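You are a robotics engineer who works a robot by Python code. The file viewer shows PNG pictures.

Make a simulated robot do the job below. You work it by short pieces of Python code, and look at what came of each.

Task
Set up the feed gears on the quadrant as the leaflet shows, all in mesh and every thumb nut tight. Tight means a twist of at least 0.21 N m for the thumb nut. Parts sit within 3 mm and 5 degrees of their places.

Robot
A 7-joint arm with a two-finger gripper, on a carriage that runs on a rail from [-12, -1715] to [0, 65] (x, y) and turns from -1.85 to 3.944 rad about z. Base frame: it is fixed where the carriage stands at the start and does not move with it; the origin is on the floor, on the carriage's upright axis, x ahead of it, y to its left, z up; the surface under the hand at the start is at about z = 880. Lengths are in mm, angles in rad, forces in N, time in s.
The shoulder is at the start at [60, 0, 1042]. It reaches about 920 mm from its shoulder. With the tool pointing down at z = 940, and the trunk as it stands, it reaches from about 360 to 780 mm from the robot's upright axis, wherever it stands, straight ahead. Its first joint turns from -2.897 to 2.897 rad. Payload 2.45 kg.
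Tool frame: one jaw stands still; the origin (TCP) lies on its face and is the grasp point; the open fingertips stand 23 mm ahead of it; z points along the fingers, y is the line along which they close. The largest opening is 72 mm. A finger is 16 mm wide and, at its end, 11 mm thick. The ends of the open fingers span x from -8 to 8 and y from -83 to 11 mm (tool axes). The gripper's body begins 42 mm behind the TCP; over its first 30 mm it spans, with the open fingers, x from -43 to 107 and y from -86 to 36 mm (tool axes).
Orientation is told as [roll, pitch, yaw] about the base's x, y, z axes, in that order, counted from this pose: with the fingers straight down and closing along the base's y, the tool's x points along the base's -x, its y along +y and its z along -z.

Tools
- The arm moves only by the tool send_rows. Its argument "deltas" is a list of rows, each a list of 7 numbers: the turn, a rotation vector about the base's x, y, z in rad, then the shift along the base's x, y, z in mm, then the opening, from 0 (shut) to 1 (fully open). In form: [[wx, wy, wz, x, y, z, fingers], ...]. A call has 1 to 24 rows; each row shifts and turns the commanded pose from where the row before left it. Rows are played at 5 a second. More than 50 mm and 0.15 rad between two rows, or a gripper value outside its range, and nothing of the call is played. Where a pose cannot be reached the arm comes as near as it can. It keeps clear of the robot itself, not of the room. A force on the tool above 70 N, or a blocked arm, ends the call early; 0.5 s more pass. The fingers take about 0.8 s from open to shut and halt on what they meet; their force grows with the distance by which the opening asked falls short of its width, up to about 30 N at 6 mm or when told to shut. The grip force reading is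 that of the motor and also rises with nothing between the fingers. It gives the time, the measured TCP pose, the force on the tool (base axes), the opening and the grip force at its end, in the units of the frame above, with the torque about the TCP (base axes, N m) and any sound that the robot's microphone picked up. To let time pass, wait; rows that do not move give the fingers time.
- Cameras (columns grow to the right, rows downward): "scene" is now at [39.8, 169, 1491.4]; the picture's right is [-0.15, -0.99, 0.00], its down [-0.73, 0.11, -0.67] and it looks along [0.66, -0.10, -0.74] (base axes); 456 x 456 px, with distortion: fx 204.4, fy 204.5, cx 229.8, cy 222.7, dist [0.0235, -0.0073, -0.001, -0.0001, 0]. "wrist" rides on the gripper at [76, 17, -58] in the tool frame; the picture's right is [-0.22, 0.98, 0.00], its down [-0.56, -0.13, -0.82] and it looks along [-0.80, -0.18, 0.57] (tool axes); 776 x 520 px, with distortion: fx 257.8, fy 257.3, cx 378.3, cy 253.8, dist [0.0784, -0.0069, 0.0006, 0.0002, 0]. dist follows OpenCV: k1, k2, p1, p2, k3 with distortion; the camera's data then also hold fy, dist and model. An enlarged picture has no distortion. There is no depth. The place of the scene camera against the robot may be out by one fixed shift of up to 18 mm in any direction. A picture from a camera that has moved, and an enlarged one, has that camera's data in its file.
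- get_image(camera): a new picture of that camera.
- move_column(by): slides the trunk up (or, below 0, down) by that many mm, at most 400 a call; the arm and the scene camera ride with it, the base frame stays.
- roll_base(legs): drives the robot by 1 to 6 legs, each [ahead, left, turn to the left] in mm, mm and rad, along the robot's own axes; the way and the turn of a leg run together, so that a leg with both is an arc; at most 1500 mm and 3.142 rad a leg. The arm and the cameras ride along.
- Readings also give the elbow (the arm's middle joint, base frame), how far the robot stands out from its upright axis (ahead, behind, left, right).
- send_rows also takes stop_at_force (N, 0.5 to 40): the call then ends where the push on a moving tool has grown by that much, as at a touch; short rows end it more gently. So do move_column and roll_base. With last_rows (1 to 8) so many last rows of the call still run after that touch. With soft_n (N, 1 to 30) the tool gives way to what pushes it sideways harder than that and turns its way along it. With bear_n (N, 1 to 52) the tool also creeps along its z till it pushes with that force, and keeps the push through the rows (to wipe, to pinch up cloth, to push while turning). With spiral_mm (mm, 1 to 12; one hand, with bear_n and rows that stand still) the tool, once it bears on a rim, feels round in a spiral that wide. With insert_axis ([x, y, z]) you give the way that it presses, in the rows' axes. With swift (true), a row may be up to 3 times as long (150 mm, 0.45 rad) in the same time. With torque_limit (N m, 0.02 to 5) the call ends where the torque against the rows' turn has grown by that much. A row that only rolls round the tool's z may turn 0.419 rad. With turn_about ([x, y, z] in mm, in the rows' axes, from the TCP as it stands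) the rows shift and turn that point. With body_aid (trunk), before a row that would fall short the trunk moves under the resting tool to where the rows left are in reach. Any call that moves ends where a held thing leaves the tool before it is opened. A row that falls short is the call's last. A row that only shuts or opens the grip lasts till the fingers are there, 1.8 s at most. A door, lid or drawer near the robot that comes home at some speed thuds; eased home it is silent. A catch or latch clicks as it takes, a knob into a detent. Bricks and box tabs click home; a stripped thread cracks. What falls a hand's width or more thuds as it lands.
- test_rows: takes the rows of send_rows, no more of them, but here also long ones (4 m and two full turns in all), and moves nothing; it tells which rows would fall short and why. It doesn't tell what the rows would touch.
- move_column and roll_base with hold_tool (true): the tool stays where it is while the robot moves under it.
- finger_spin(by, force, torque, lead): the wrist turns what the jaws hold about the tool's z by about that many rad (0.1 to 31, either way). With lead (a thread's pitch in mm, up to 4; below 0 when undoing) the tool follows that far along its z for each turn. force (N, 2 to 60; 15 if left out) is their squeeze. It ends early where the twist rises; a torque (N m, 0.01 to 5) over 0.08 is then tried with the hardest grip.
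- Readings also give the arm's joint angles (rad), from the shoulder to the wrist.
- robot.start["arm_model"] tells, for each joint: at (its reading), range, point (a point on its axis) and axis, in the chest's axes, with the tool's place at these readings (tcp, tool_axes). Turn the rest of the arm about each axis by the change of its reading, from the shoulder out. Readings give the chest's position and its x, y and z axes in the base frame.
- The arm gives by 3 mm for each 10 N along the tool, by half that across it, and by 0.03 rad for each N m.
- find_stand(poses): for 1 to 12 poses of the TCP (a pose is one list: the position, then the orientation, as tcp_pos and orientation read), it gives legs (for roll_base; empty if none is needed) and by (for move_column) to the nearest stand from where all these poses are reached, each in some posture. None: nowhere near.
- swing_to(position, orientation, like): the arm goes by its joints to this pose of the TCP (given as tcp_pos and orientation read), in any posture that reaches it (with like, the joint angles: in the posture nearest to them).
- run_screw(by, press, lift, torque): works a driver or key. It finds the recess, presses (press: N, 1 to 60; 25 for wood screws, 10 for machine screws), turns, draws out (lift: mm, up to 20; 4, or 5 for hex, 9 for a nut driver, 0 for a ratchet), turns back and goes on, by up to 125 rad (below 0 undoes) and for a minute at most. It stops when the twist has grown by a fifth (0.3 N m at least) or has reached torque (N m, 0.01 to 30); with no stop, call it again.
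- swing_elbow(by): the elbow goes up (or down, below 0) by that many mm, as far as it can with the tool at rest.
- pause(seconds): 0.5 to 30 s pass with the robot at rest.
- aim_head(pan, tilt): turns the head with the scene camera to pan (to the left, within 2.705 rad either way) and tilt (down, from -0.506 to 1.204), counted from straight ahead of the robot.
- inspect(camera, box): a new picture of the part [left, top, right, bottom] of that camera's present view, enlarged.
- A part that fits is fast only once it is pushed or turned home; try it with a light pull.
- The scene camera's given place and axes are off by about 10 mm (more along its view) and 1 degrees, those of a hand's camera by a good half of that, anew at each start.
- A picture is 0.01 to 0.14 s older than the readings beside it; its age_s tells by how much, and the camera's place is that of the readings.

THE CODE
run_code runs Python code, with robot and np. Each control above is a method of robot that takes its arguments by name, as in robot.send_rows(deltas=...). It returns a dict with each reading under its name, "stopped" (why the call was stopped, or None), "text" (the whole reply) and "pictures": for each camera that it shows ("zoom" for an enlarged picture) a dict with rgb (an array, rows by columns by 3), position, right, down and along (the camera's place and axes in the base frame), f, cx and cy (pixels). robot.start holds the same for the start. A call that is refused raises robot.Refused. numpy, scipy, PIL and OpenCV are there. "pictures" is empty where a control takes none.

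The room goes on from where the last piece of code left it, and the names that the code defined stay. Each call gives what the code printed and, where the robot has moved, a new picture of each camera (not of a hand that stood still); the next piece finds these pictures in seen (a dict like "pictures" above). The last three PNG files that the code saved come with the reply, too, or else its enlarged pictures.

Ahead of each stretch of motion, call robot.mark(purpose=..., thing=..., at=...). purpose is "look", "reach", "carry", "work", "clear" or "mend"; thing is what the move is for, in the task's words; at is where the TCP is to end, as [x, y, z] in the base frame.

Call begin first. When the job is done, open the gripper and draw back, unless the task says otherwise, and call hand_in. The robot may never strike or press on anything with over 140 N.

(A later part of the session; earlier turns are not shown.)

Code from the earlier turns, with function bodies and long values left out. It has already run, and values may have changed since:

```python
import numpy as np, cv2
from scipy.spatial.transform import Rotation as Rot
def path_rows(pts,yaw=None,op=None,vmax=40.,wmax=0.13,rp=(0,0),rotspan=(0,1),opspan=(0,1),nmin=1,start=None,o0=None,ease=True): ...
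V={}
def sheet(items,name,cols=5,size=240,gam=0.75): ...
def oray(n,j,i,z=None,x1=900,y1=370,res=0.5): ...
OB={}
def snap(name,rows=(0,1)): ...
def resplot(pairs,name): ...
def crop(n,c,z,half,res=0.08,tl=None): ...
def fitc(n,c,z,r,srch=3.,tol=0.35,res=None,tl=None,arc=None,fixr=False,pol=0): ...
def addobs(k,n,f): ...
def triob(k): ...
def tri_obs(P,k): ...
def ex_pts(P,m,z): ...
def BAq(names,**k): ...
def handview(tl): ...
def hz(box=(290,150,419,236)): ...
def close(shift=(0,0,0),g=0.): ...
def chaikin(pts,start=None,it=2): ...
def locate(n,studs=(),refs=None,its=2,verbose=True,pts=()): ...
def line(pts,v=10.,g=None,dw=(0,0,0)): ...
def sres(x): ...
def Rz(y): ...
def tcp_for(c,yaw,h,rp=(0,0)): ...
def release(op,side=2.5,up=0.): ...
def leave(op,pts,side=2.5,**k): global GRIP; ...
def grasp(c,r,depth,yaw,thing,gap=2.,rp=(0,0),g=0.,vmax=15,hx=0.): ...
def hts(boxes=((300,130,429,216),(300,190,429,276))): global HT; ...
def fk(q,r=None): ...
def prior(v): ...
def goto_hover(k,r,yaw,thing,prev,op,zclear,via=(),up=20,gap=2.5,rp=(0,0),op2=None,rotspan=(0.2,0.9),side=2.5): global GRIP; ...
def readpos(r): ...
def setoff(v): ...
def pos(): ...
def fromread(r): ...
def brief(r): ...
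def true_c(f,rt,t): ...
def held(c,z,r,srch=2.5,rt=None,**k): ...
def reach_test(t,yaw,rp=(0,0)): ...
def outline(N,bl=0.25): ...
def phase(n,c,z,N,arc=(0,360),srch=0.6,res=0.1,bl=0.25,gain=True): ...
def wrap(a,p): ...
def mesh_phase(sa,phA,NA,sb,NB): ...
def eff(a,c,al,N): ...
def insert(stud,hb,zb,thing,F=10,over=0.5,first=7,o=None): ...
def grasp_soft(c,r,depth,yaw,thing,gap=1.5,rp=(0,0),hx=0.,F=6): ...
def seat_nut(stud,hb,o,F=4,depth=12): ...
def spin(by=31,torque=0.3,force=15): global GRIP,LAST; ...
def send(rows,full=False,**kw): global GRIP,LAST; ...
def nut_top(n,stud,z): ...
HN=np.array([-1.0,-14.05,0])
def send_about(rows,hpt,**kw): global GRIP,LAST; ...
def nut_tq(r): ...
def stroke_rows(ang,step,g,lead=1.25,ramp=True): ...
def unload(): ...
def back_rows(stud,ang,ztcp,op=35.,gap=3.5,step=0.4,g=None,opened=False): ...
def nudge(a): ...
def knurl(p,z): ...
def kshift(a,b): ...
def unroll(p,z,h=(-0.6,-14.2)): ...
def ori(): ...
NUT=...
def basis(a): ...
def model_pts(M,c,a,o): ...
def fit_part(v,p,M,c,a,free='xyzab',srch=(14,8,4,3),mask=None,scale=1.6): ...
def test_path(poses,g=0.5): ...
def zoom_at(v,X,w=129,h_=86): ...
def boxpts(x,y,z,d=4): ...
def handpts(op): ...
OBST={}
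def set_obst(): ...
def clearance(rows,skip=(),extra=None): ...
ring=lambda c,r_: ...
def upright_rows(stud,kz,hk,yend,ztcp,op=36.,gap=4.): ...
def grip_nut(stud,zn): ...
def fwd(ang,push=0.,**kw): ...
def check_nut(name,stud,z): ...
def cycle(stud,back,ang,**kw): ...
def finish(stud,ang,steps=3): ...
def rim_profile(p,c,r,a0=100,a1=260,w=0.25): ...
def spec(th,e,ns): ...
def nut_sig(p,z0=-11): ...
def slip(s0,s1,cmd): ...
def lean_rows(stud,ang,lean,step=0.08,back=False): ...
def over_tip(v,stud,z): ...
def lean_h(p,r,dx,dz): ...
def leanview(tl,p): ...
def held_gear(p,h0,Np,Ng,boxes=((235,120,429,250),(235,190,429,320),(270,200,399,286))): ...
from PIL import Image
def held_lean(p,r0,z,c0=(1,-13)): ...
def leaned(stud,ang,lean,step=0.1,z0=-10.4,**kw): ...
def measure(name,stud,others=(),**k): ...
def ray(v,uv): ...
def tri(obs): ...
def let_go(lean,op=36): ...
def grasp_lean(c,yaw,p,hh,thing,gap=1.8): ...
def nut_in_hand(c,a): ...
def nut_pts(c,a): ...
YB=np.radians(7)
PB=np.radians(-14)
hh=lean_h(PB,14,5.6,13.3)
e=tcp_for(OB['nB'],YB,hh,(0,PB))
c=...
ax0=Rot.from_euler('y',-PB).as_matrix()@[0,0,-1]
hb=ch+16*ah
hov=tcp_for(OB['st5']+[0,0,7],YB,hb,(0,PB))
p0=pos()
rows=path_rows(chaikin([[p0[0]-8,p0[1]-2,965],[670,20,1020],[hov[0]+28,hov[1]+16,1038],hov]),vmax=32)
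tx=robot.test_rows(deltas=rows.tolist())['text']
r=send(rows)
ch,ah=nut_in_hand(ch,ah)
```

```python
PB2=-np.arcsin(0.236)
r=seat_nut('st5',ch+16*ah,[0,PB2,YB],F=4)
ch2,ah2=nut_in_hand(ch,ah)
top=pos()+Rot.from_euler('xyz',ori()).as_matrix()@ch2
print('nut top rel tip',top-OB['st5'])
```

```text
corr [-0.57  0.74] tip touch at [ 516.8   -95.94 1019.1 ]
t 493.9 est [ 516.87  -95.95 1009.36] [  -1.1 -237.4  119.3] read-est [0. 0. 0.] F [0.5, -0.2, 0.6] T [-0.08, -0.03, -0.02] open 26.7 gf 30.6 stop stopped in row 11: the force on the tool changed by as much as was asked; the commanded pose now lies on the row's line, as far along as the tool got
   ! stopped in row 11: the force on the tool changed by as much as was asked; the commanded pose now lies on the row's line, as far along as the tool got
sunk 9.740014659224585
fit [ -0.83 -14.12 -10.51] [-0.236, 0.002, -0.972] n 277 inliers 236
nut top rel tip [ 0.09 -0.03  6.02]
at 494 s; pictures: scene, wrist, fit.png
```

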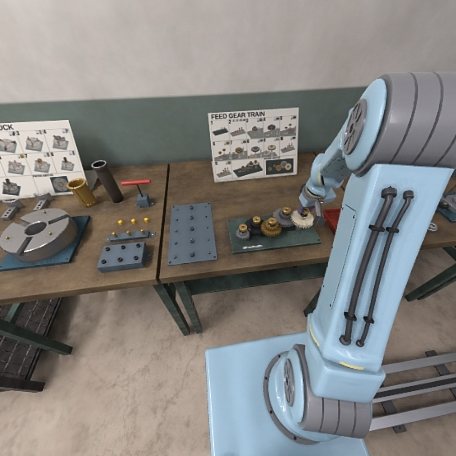

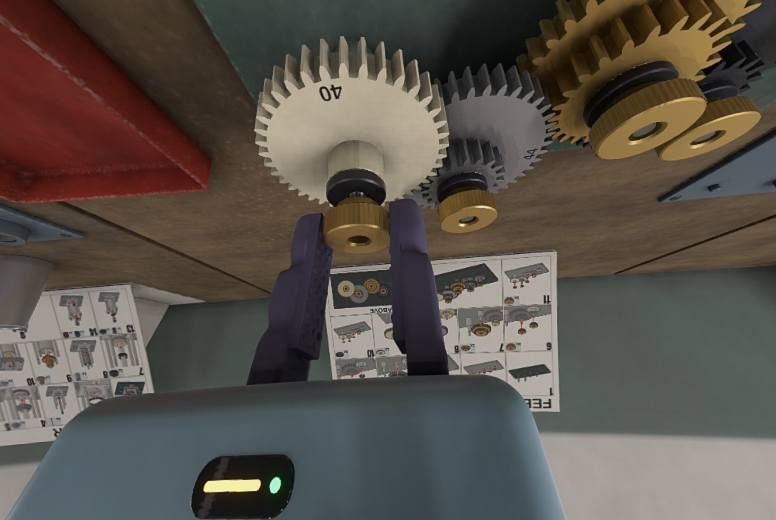

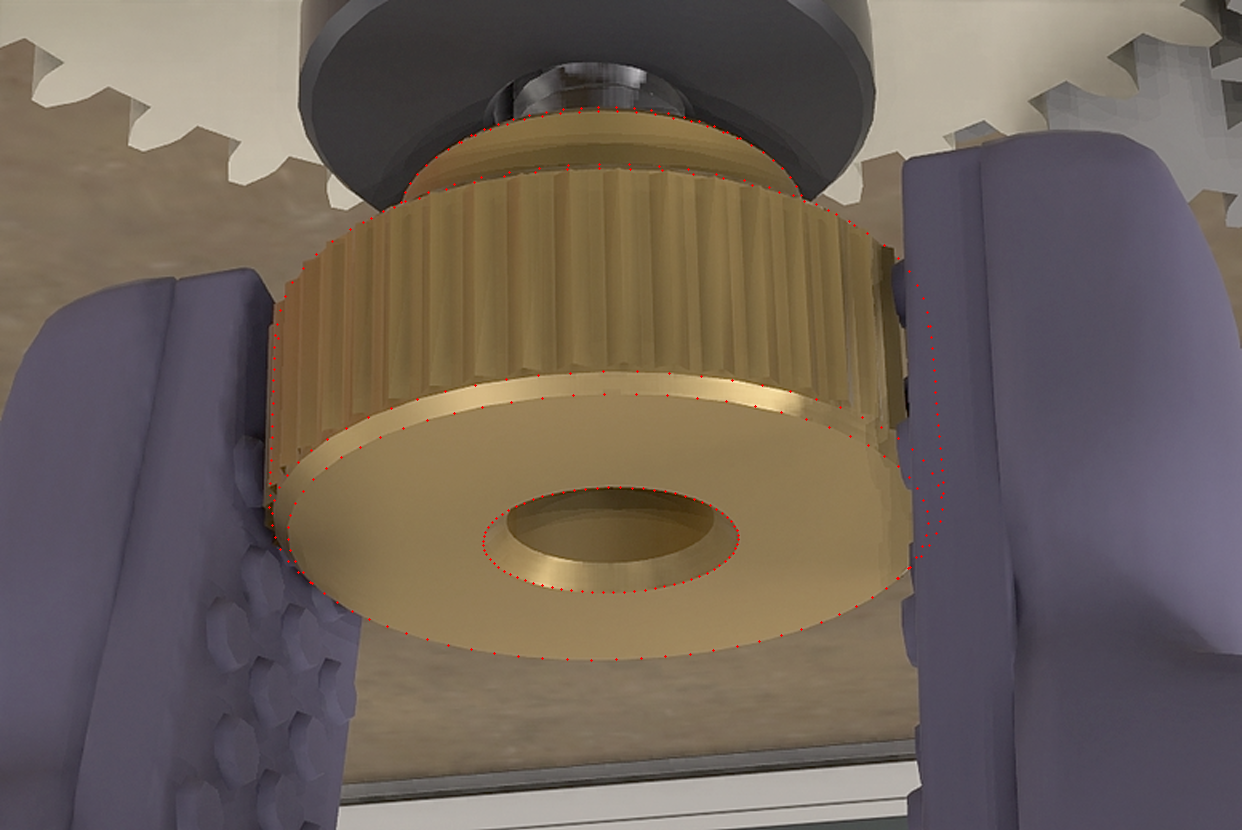

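```python
zn=OB['st5'][2]+6.6
rows=upright_rows('st5',zn-5,ch2+5*ah2,2.25,zn+11.3)
clearance(rows,skip=('st5',));print(len(rows))
robot.mark(purpose='work',thing='thumb nut',at=(pos()+rows[:,3:6].sum(0)).tolist())
r=send(rows,swift=True);print(r['joint angles'])
v=snap('v72');locate('v72');zn,ff=nut_top('v72','st5',zn)
Image.fromarray(ff['ov']).save('a.png')
print(test_path([(tcp_for([*OB['st5'][:2],pos()[2]-1],2.25-5.35,HN),[0,0,2.25-5.35])],g=0))
```

```text
[(('fix', 'w5'), 6.9), (('mov', 'w5'), 9.7), (('fix', 'p5'), 12.7), (('fix', 'st5h'), 14.5), (('mov', 'p5'), 14.8), (('mov', 'n4'), 15.9), (('fix', 'n4'), 18.1)]
11
t 496.8 est [ 505.44 -120.31 1010.85] [   0.    0. 2250.] read-est [-0.02 -0.02  0.91] F [0.5, 0.0, -0.5] T [0.01, 0.0, 0.01] open 36.3 gf 0.1 stop None
[0.607, 0.483, 0.297, 1.841, -0.445, 0.99, -2.738]
v72 matches 274 med 0.12 pts [] sd [0.13 0.07 0.08] 
  tool [ 505.24 -119.81 1011.11] [   0.7   -5.2 2256.4] d [ 0.23 -0.6  -0.7 ] fk [-0.09 -0.91 -0.93] rot [ 0.91  0.99 -0.22]
nut top [ 520.18 -109.72  999.08] side error 0.07 r 5.37 share 1.0 over tip 6.13
(8, 'every row is in reach')
at 497 s; pictures: scene, wrist, a.png
```

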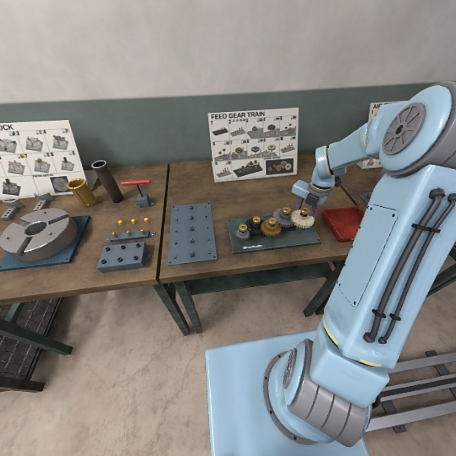

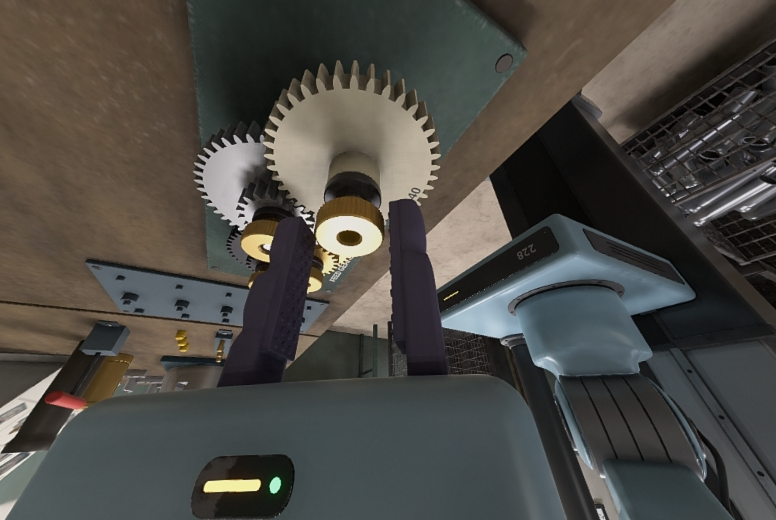

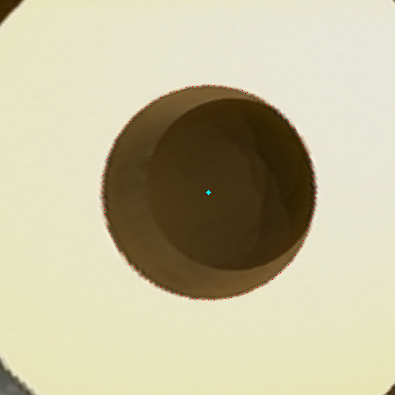

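```python
r=grip_nut('st5',zn);assert 25<r['opening']<29
r=fwd(5.33,push=0.5,torque_limit=0.15);print(r['joint angles'],r['elbow'])
zn2=check_nut('v73','st5',zn-1.06);print(zn-zn2)
```

```text
t 497.5 est [ 508.53 -117.93 1010.38] [   0.7   -5.2 2256.4] read-est [-0.62 -0.57 -0.13] F [-0.6, 0.2, 0.2] T [0.02, 0.02, 0.01] open 26.8 gf 29.9 stop None
t 503.7 est [ 520.01 -123.82 1008.82] [    0.7    -5.2 -3073.6] read-est [-0.06 -0.42 -0.04] F [-0.5, -0.2, 1.7] T [0.01, 0.07, 0.05] open 26.6 gf 30.1 stop None
   nut torque 0.043 q7 1.63
[-0.349, 0.801, -1.148, 1.791, 0.442, 1.318, 1.63] [355.1, 133.2, 1310.1]
v73 matches 43 med 0.2 pts [] sd [0.33 0.4  0.37] 
  tool [ 519.4  -124.09 1009.27] [    1.1    -5.  -3078.1] d [ 0.13 -0.55 -0.42] fk [-0.55 -1.54 -0.07] rot [-0.06 -0.49  0.3 ]
nut top [ 520.03 -110.06  998.18] side error 0.32 r 5.37 share 1.0 over tip 5.24
0.8929100932055007
at 504 s; pictures: scene, wrist, a.png
```

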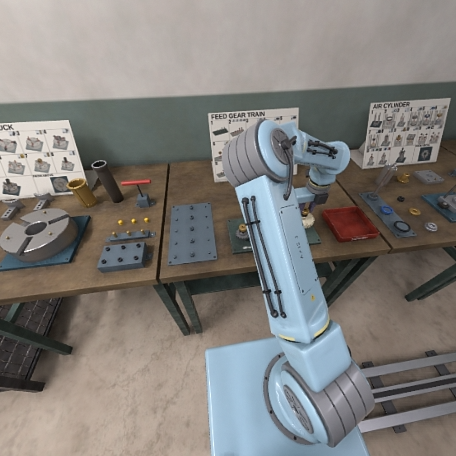

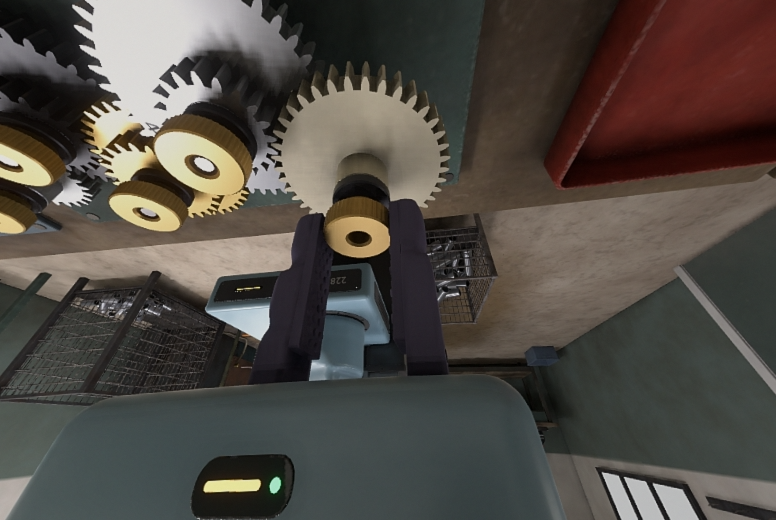

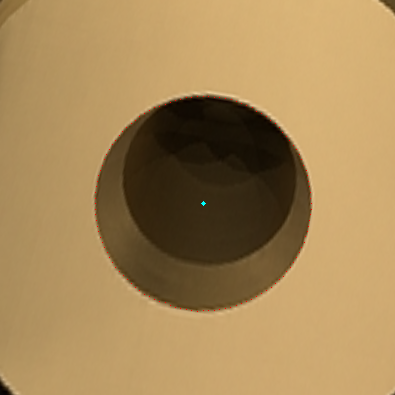

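```python
OB['n4top']=OB['st4']+[0,0,1.71];OB['n3top']=OB['st3']+[0,0,1.69]
locate('v73',pts=[('n4top',5.37),('n3top',5.37)]);zn2,ff=nut_top('v73','st5',zn2);unload()
ZN=[zn2]
r=cycle('st5',5.28,5.28,torque_limit=0.15)
if not r['stopped']:
    r=cycle('st5',5.28,5.28,torque_limit=0.15)
v=snap('v74');locate('v74',pts=[('n4top',5.37),('n3top',5.37)]);zn,ff=nut_top('v74','st5',ZN[0]);unload();print(ZN[0]-OB['st5'][2],pos()[2]-zn)
Image.fromarray(ff['ov']).save('a.png')
```

```text
n4top [ 0.11 -0.1   0.  ] 1.0
  n3top [0.04 0.07 0.  ] 0.81
v73 matches 43 med 0.22 pts [[0.01, -0.01], [-0.01, 0.01]] sd [0.11 0.13 0.08] 
  tool [ 519.28 -123.95 1009.26] [    2.     -4.3 -3077.6] d [ 0.01 -0.41 -0.44] fk [-0.67 -1.4  -0.08] rot [-0.88 -1.2   0.79]
nut top [ 520.06 -109.97  998.27] side error 0.23 r 5.36 share 1.0 over tip 5.33
t 508.2 est [ 508.1  -117.29 1009.57] [   0.     0.  2202.4] read-est [-0.12  0.37 -1.54] F [1.3, -1.8, 0.7] T [0.0, -0.03, -0.01] open 27.0 gf 29.7 stop None
t 513.2 est [ 519.93 -123.89 1008.52] [    0.      0.  -3077.6] read-est [-0.71  0.39 -1.56] F [-1.5, -1.8, 1.7] T [-0.01, 0.03, 0.06] open 27.0 gf 30.2 stop None
   nut torque 0.038 q7 1.632
t 518.3 est [ 508.1  -117.29 1008.52] [   0.     0.  2202.4] read-est [ 0.21 -0.52 -2.4 ] F [0.1, -1.9, 0.2] T [0.01, -0.05, 0.01] open 27.0 gf 30.0 stop None
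t 522.7 est [ 519.93 -123.89 1007.47] [    0.      0.  -3077.6] read-est [ 0.47  0.06 -2.11] F [1.3, -0.8, 2.8] T [-0.01, 0.05, 0.0] open 27.0 gf 30.0 stop None
   nut torque 0.016 q7 1.641
  n4top [0.07 0.01 0.  ] 1.0
  n3top [0.03 0.11 0.  ] 0.81
v74 matches 41 med 0.19 pts [[0.01, -0.0], [-0.0, 0.0]] sd [0.11 0.13 0.08] 
  tool [ 520.05 -124.07 1005.46] [    1.7     6.  -3079.7] d [-0.15 -0.57 -0.25] fk [-0.36 -1.05 -0.33] rot [ 0.02 -0.83  0.32]
nut top [ 520.06 -109.97  996.16] side error 0.23 r 5.37 share 0.99 over tip 3.21
3.2245093767685375 9.304213635250676
at 523 s; pictures: scene, wrist, a.png
```

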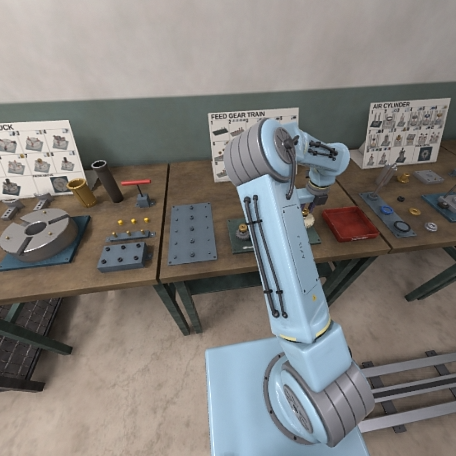

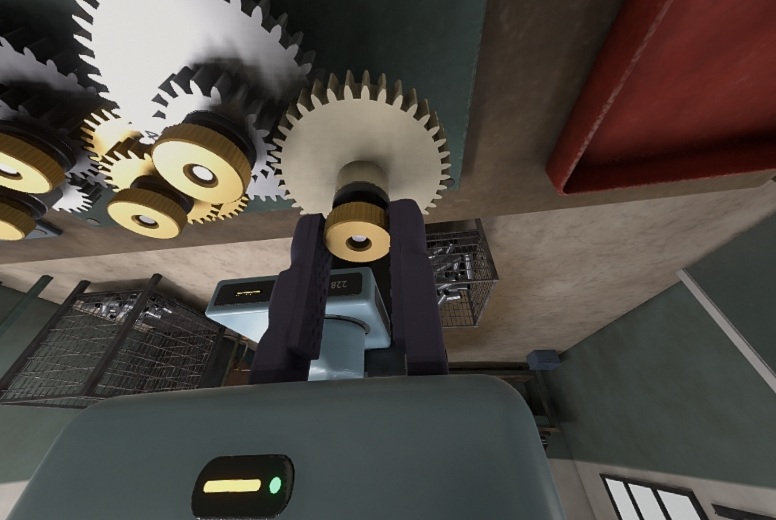

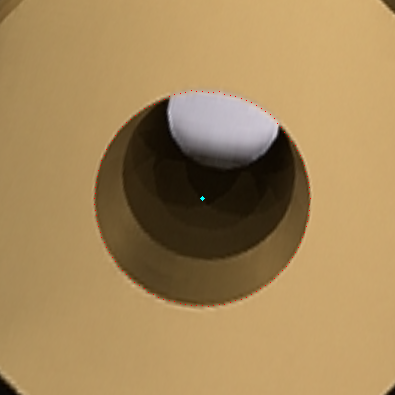

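```python
ZN=[zn+0.3]
r=cycle('st5',5.25,5.25,torque_limit=0.15)
if not r['stopped']:
    r=cycle('st5',5.3,3.25,torque_limit=0.15);print(r['joint angles'],r['elbow'])
v=snap('v75');locate('v75');zn,ff=nut_top('v75','st5',ZN[0]);print(ZN[0]-OB['st5'][2],pos()[2]-zn)
ims=over_tip(V['v75'],'st5',zn+0.3);sheet(ims,'a.png',cols=2)
```

```text
t 527.6 est [ 507.87 -116.9  1007.76] [   0.     0.  2170.3] read-est [-0.26 -0.32 -0.07] F [-1.1, -2.2, 0.3] T [0.03, 0.0, 0.0] open 27.0 gf 30.2 stop None
t 531.8 est [ 519.9  -123.89 1006.72] [    0.      0.  -3079.7] read-est [ 0.27  0.18 -0.12] F [2.5, 2.7, 2.2] T [-0.01, -0.02, -0.03] open 27.0 gf 29.5 stop None
   nut torque 0.006 q7 1.646
t 536.1 est [ 508.24 -117.51 1006.72] [   0.     0.  2220.3] read-est [-0.26  0.02 -0.95] F [0.7, 1.2, 0.5] T [-0.01, 0.08, 0.01] open 27.0 gf 30.0 stop None
t 538.9 est [ 532.59 -103.43 1006.07] [    0.      0.  -1029.7] read-est [ 0.19 -1.   -0.04] F [0.7, -1.0, 2.6] T [-0.06, 0.07, 0.07] open 27.0 gf 29.7 stop None
   nut torque 0.054 q7 0.113
[-0.044, 0.56, -0.531, 1.791, 0.075, 1.026, 0.113] [306.6, 51.4, 1362.2]
v75 matches 644 med 0.09 pts [] sd [0.05 0.08 0.06] 
  tool [ 533.08 -104.05 1005.41] [   -1.3    -8.9 -1029.5] d [ 0.53 -0.35 -0.65] fk [ 0.49 -1.25 -0.75] rot [-0.56  1.   -0.1 ]
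nut top [ 520.25 -109.72  994.68] side error 0.14 r 5.37 share 0.65 over tip 1.74
1.8229349521651557 10.727193101266948
st5 over tip 1.921 side 0.005 0.7 0.94
at 539 s; pictures: scene, wrist, a.png
```

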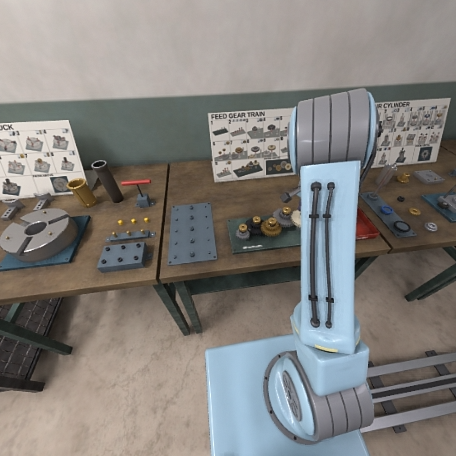

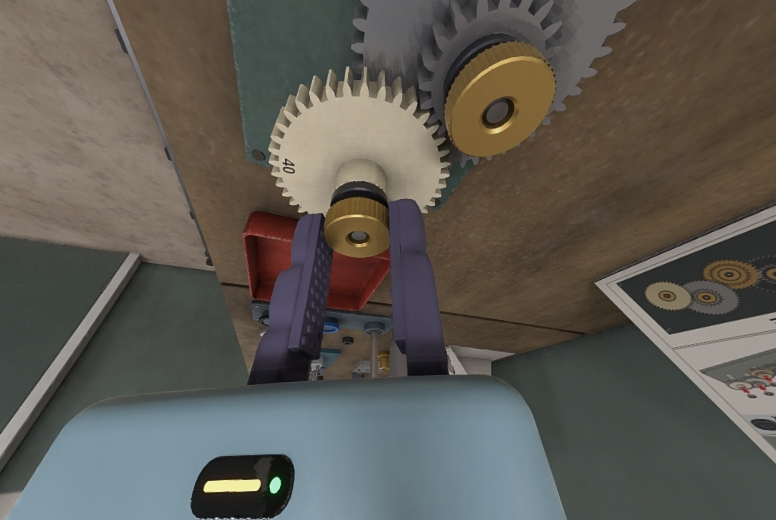

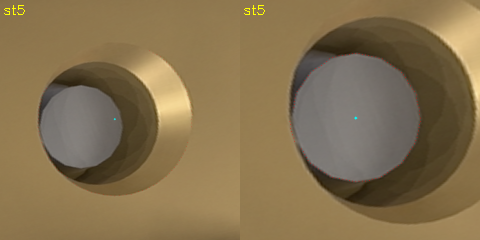

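```python
r=leaned('st5',1.7,6.5,step=0.135,z0=-10.8)
measure('v76','st5',('st4','st3'))
ims=over_tip(V['v76'],'st5',OB['st5'][2]+1.75);sheet(ims,'a.png',cols=2)
```

```text
! fell short? [ 521.49 -117.38 1005.42]
t 542.1 est [ 524.79 -122.14 1004.65] [   14.7     0.2 -2720.7] read-est [0. 0. 0.] F [17.3, -16.0, 0.3] T [-0.22, -0.15, 0.2] open 26.4 gf 30.1 stop None
nut torque 0.32 [-0.22, -0.15, 0.2]
   slip deg 5.5 of 97.4 (knurl -2.0 rim 4.4 )
[ -1.03 -14.21 -11.38] [ -1.6  -13.47 -10.11]
v76 matches 71 med 0.19 pts [] sd [0.3  0.32 0.27] 
  tool [ 524.81 -122.89 1005.27] [   13.7     2.9 -2722.2] d [ 0.63 -0.86 -0.14] fk [ 0.52 -1.36  0.17] rot [ 1.01 -0.71 -1.29]
st5 over tip 1.739 side 0.011 0.98 1.0
st4 over tip 1.72 side 0.001 0.92 1.0
st3 over tip 1.689 side 0.0 0.98 0.92
st5 over tip 1.74 side 0.01 0.97 1.0
at 542 s; pictures: scene, wrist, a.png
```

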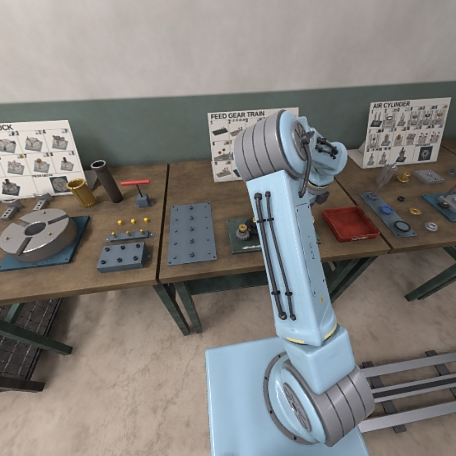

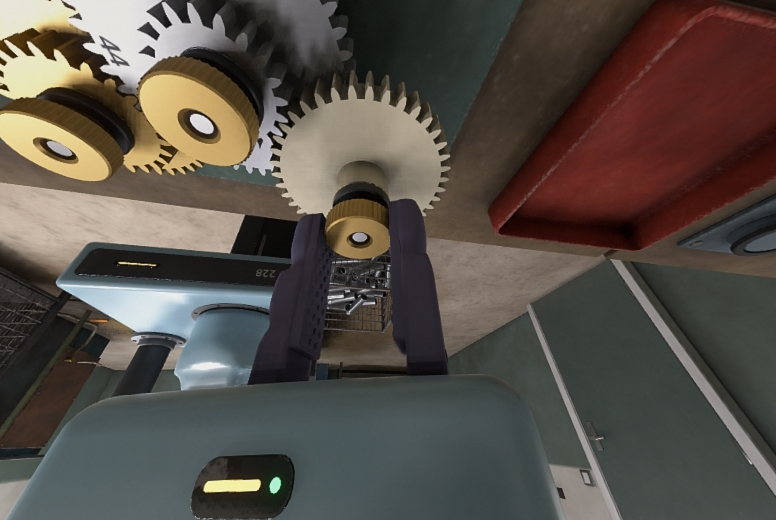

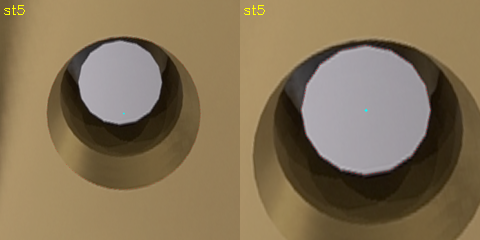

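```python
OBST['n5']=(*OB['st5'][:2],14.2,994.8)
r=let_go(6.5)
p0=pos();end=np.array([510,-15,1130.])
rows=path_rows(chaikin([[p0[0],p0[1],1085],end]),yaw=0.0,rp=(0,0),op=72,opspan=(0.25,0.9),rotspan=(0.2,1.0),vmax=35,wmax=0.3)
print(len(rows));clearance(rows);tx=robot.test_rows(deltas=rows.tolist())['text'];print(tx)
if 'every' in tx:
    robot.mark(purpose='clear',thing='thumb nut',at=end.tolist())
    r=send(rows,swift=True);print(r['joint angles'],r['elbow'])
    v=snap('v77');locate('v77')
    ims=[]
    for s in ('st1','st2','st3','st4','st5'):
        ims+=over_tip(v,s,OB[s][2]+1.72)
    sheet(ims[0::2]+ims[1::2],'a.png',cols=5)
```

```text
t 543.2 est [ 525.09 -125.63 1005.41] [   -1.3    -8.9 -2729.5] read-est [-0.   -0.28 -0.71] F [0.3, 0.3, -0.8] T [0.03, -0.02, -0.04] open 35.5 gf 0.1 stop None
15
[(('fix', 'n5'), 2.3), (('mov', 'n5'), 6.3), (('fix', 'w5'), 8.4), (('mov', 'w5'), 10.7), (('fix', 'st5'), 12.0), (('fix', 'p5'), 14.1), (('mov', 'p5'), 15.7)]
every row is in reach
t 546.6 est [ 510.  -15. 1130.] [ 0.  0. -0.] read-est [-0.15  0.25  0.29] F [-0.6, 0.1, -0.1] T [-0.02, 0.01, 0.0] open 71.4 gf 0.1 stop None
[-0.127, 0.29, -0.372, 1.747, -0.262, 1.33, -0.654] [210.8, 63.6, 1415.5]
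v77 matches 2493 med 0.09 pts [] sd [0.03 0.03 0.03] 
  tool [ 509.27  -14.87 1129.91] [-2.2  1.4  5.5] d [ 0.19 -0.79 -0.79] fk [-0.09 -0.47 -0.07] rot [ 0.57 -0.21 -0.47]
st1 over tip 1.711 side 0.01 0.88 1.0
st2 over tip 1.704 side 0.004 0.78 1.0
st3 over tip 1.687 side 0.003 0.81 1.0
st4 over tip 1.723 side 0.005 0.92 1.0
st5 over tip 1.709 side 0.001 0.88 1.0
at 547 s; pictures: scene, wrist, a.png
```

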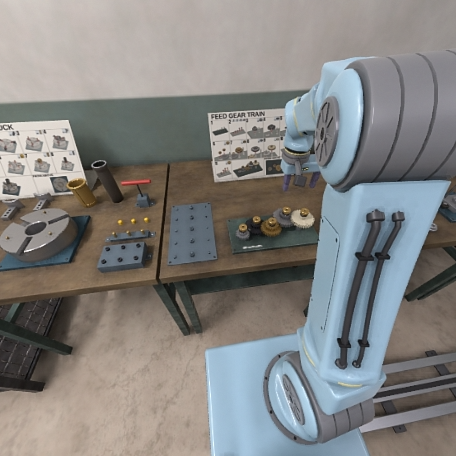

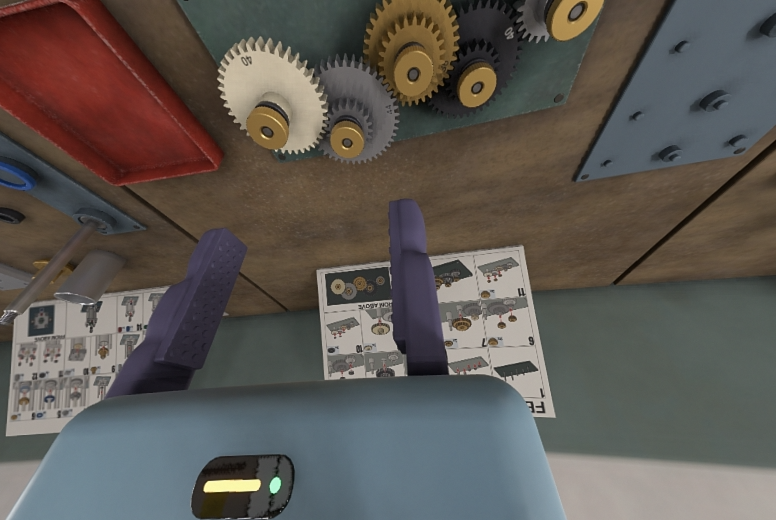

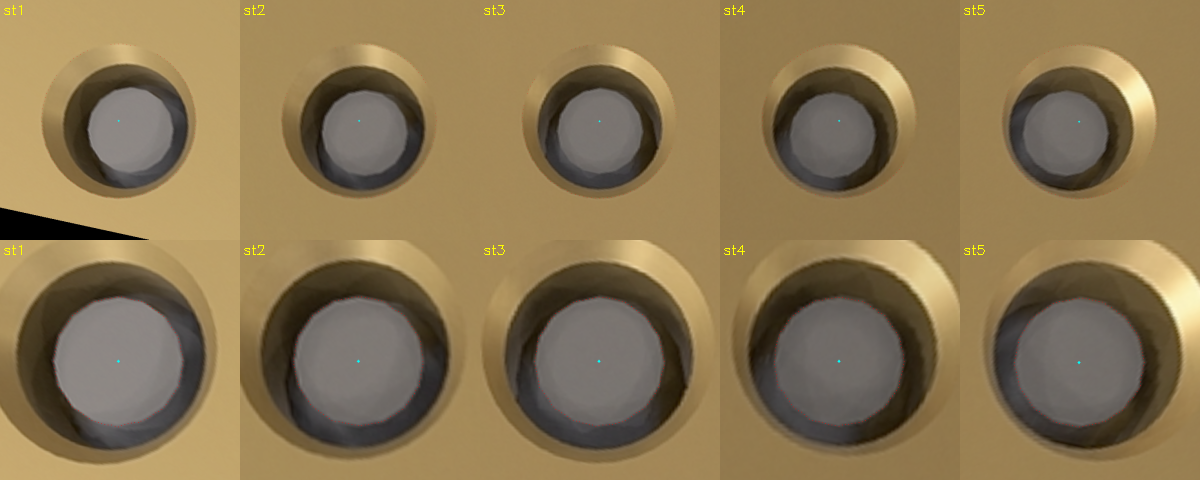

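```python
a=robot.inspect(camera='wrist',box=[205,0,465,174])['pictures']['zoom']['rgb']
b=robot.inspect(camera='wrist',box=[390,0,620,154])['pictures']['zoom']['rgb']
Image.fromarray(np.hstack([b[::-1,::-1],a[::-1,::-1]])).save('train.png')
s1=robot.inspect(camera='scene',box=[222,185,326,289])['pictures']['zoom']['rgb']
s2=robot.inspect(camera='scene',box=[204,100,304,200])['pictures']['zoom']['rgb']
Image.fromarray(np.hstack([s1,s2])).resize((1368,684),Image.LANCZOS).save('scene2.png')
l=robot.inspect(camera='wrist',box=[310,240,560,408])['pictures']['zoom']['rgb']
l2=robot.inspect(camera='wrist',box=[315,250,444,336])['pictures']['zoom']['rgb']
Image.fromarray(np.hstack([l[::-1,::-1],l2[::-1,::-1]])).save('leaf.png')
```

```text
at 547 s; pictures: train.png, scene2.png, leaf.png
```

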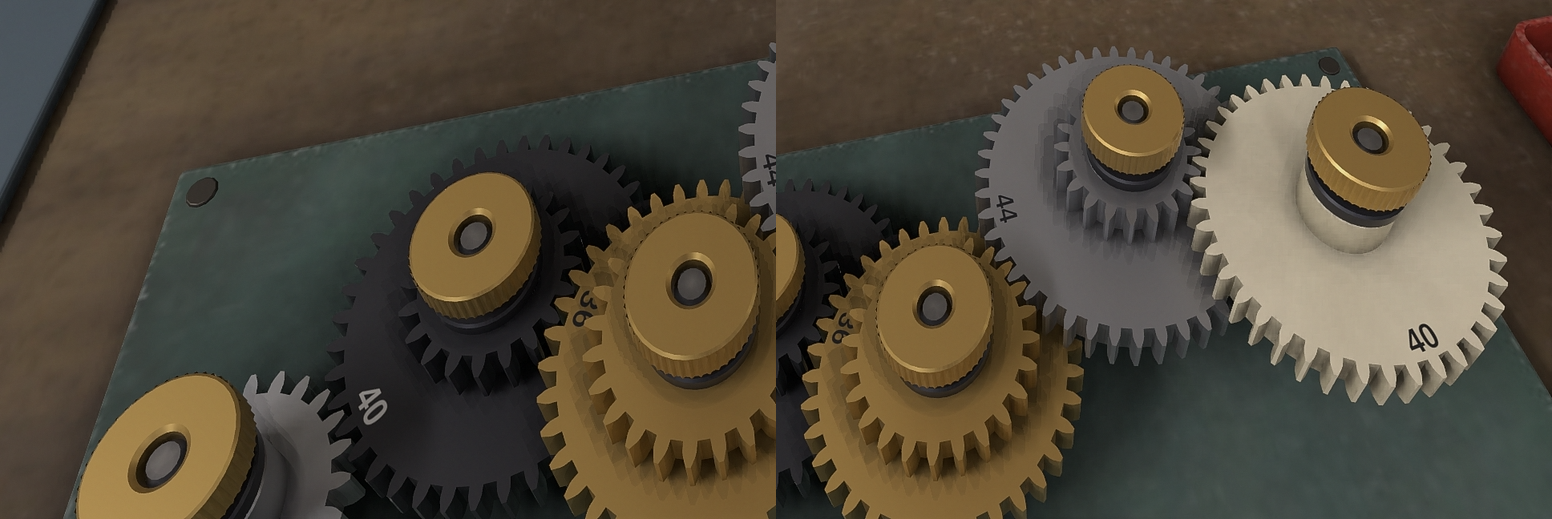

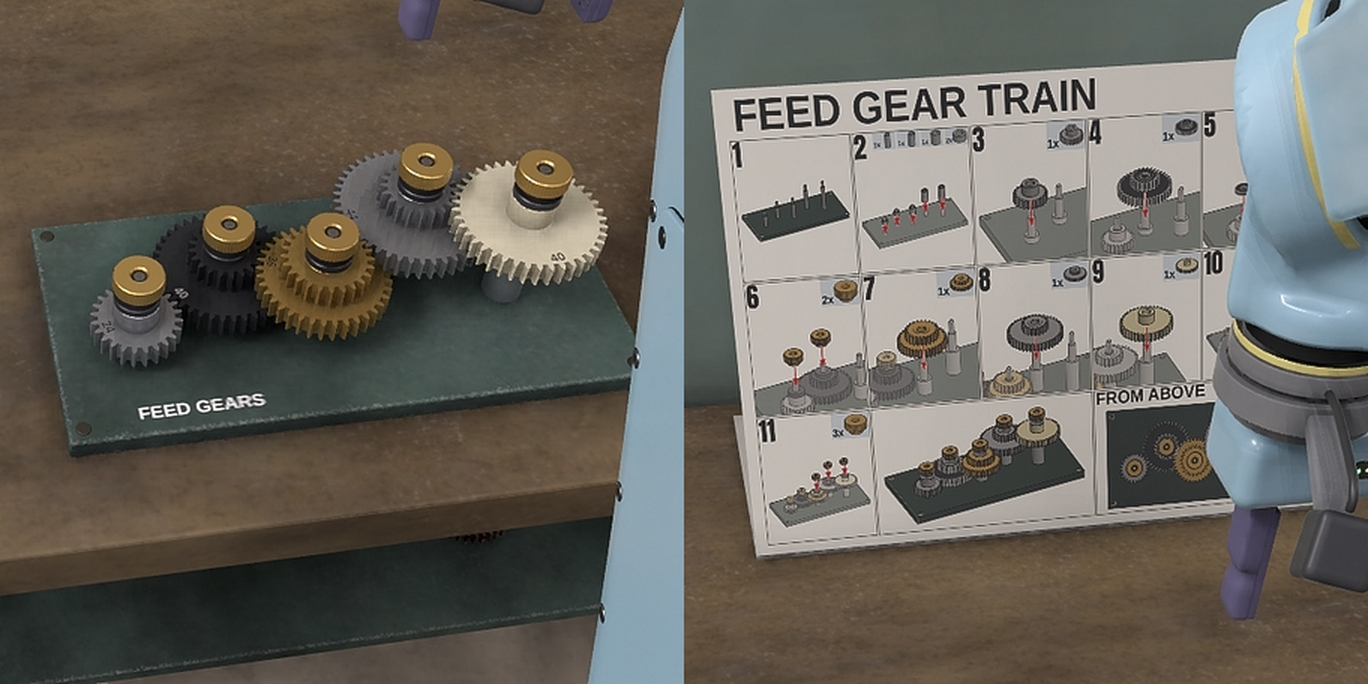

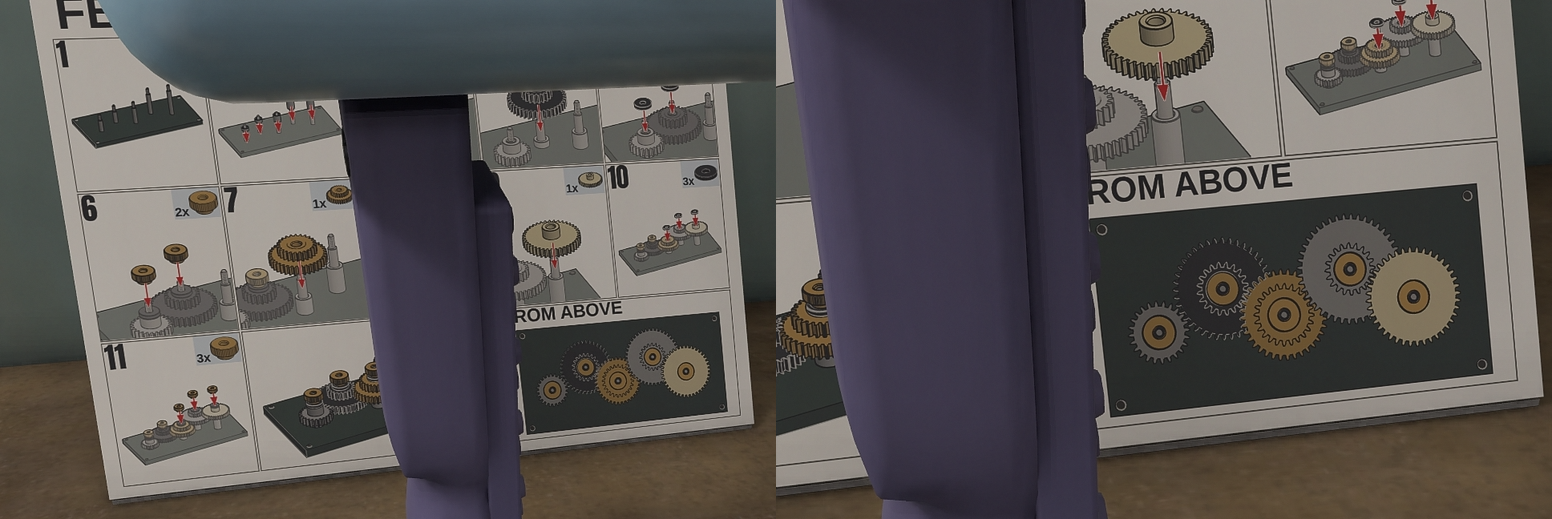

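```python
p0=robot.start['pictures']['scene'];p1=robot.get_image(camera='scene')['pictures']['scene']
print(p0['position'],p1['position'],p0['along'],p1['along'])
Image.fromarray(np.hstack([p0['rgb'],p1['rgb']])).resize((1824,912),Image.LANCZOS).save('cmp.png')
z=robot.inspect(camera='scene',box=[270,245,320,295])['pictures']['zoom']['rgb'];Image.fromarray(np.clip(255*(z/255.)**0.55,0,255).astype(np.uint8)).save('shelf.png')
```

```text
[  39.8  169.  1491.4] [  39.5  229.4 1487.5] [ 0.66 -0.1  -0.74] [ 0.66 -0.1  -0.74]
at 547 s; pictures: cmp.png, shelf.png
```

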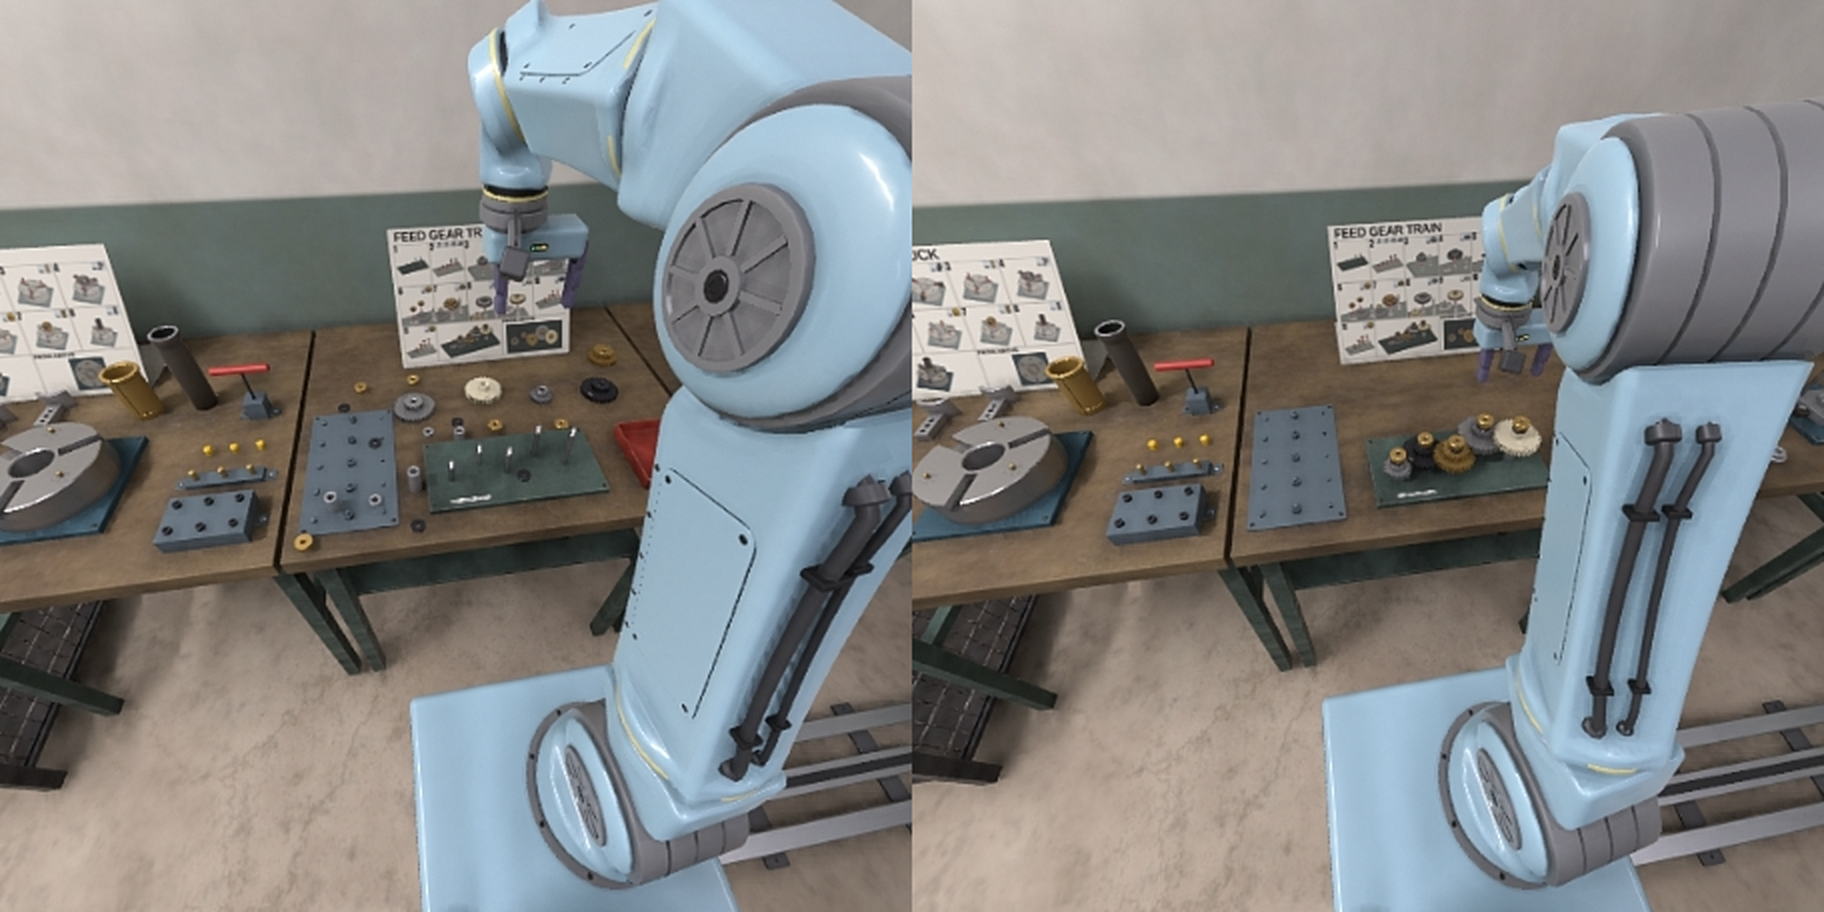

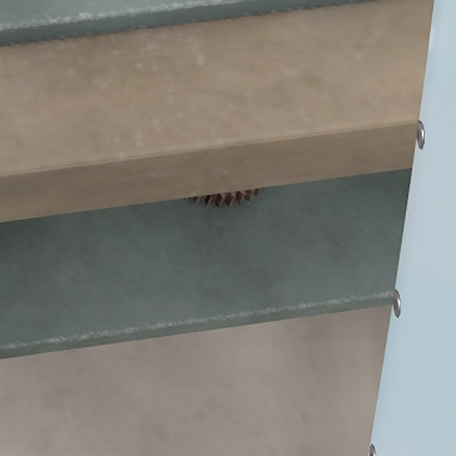

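Request:
hand_in()

```text
Handed in.
```

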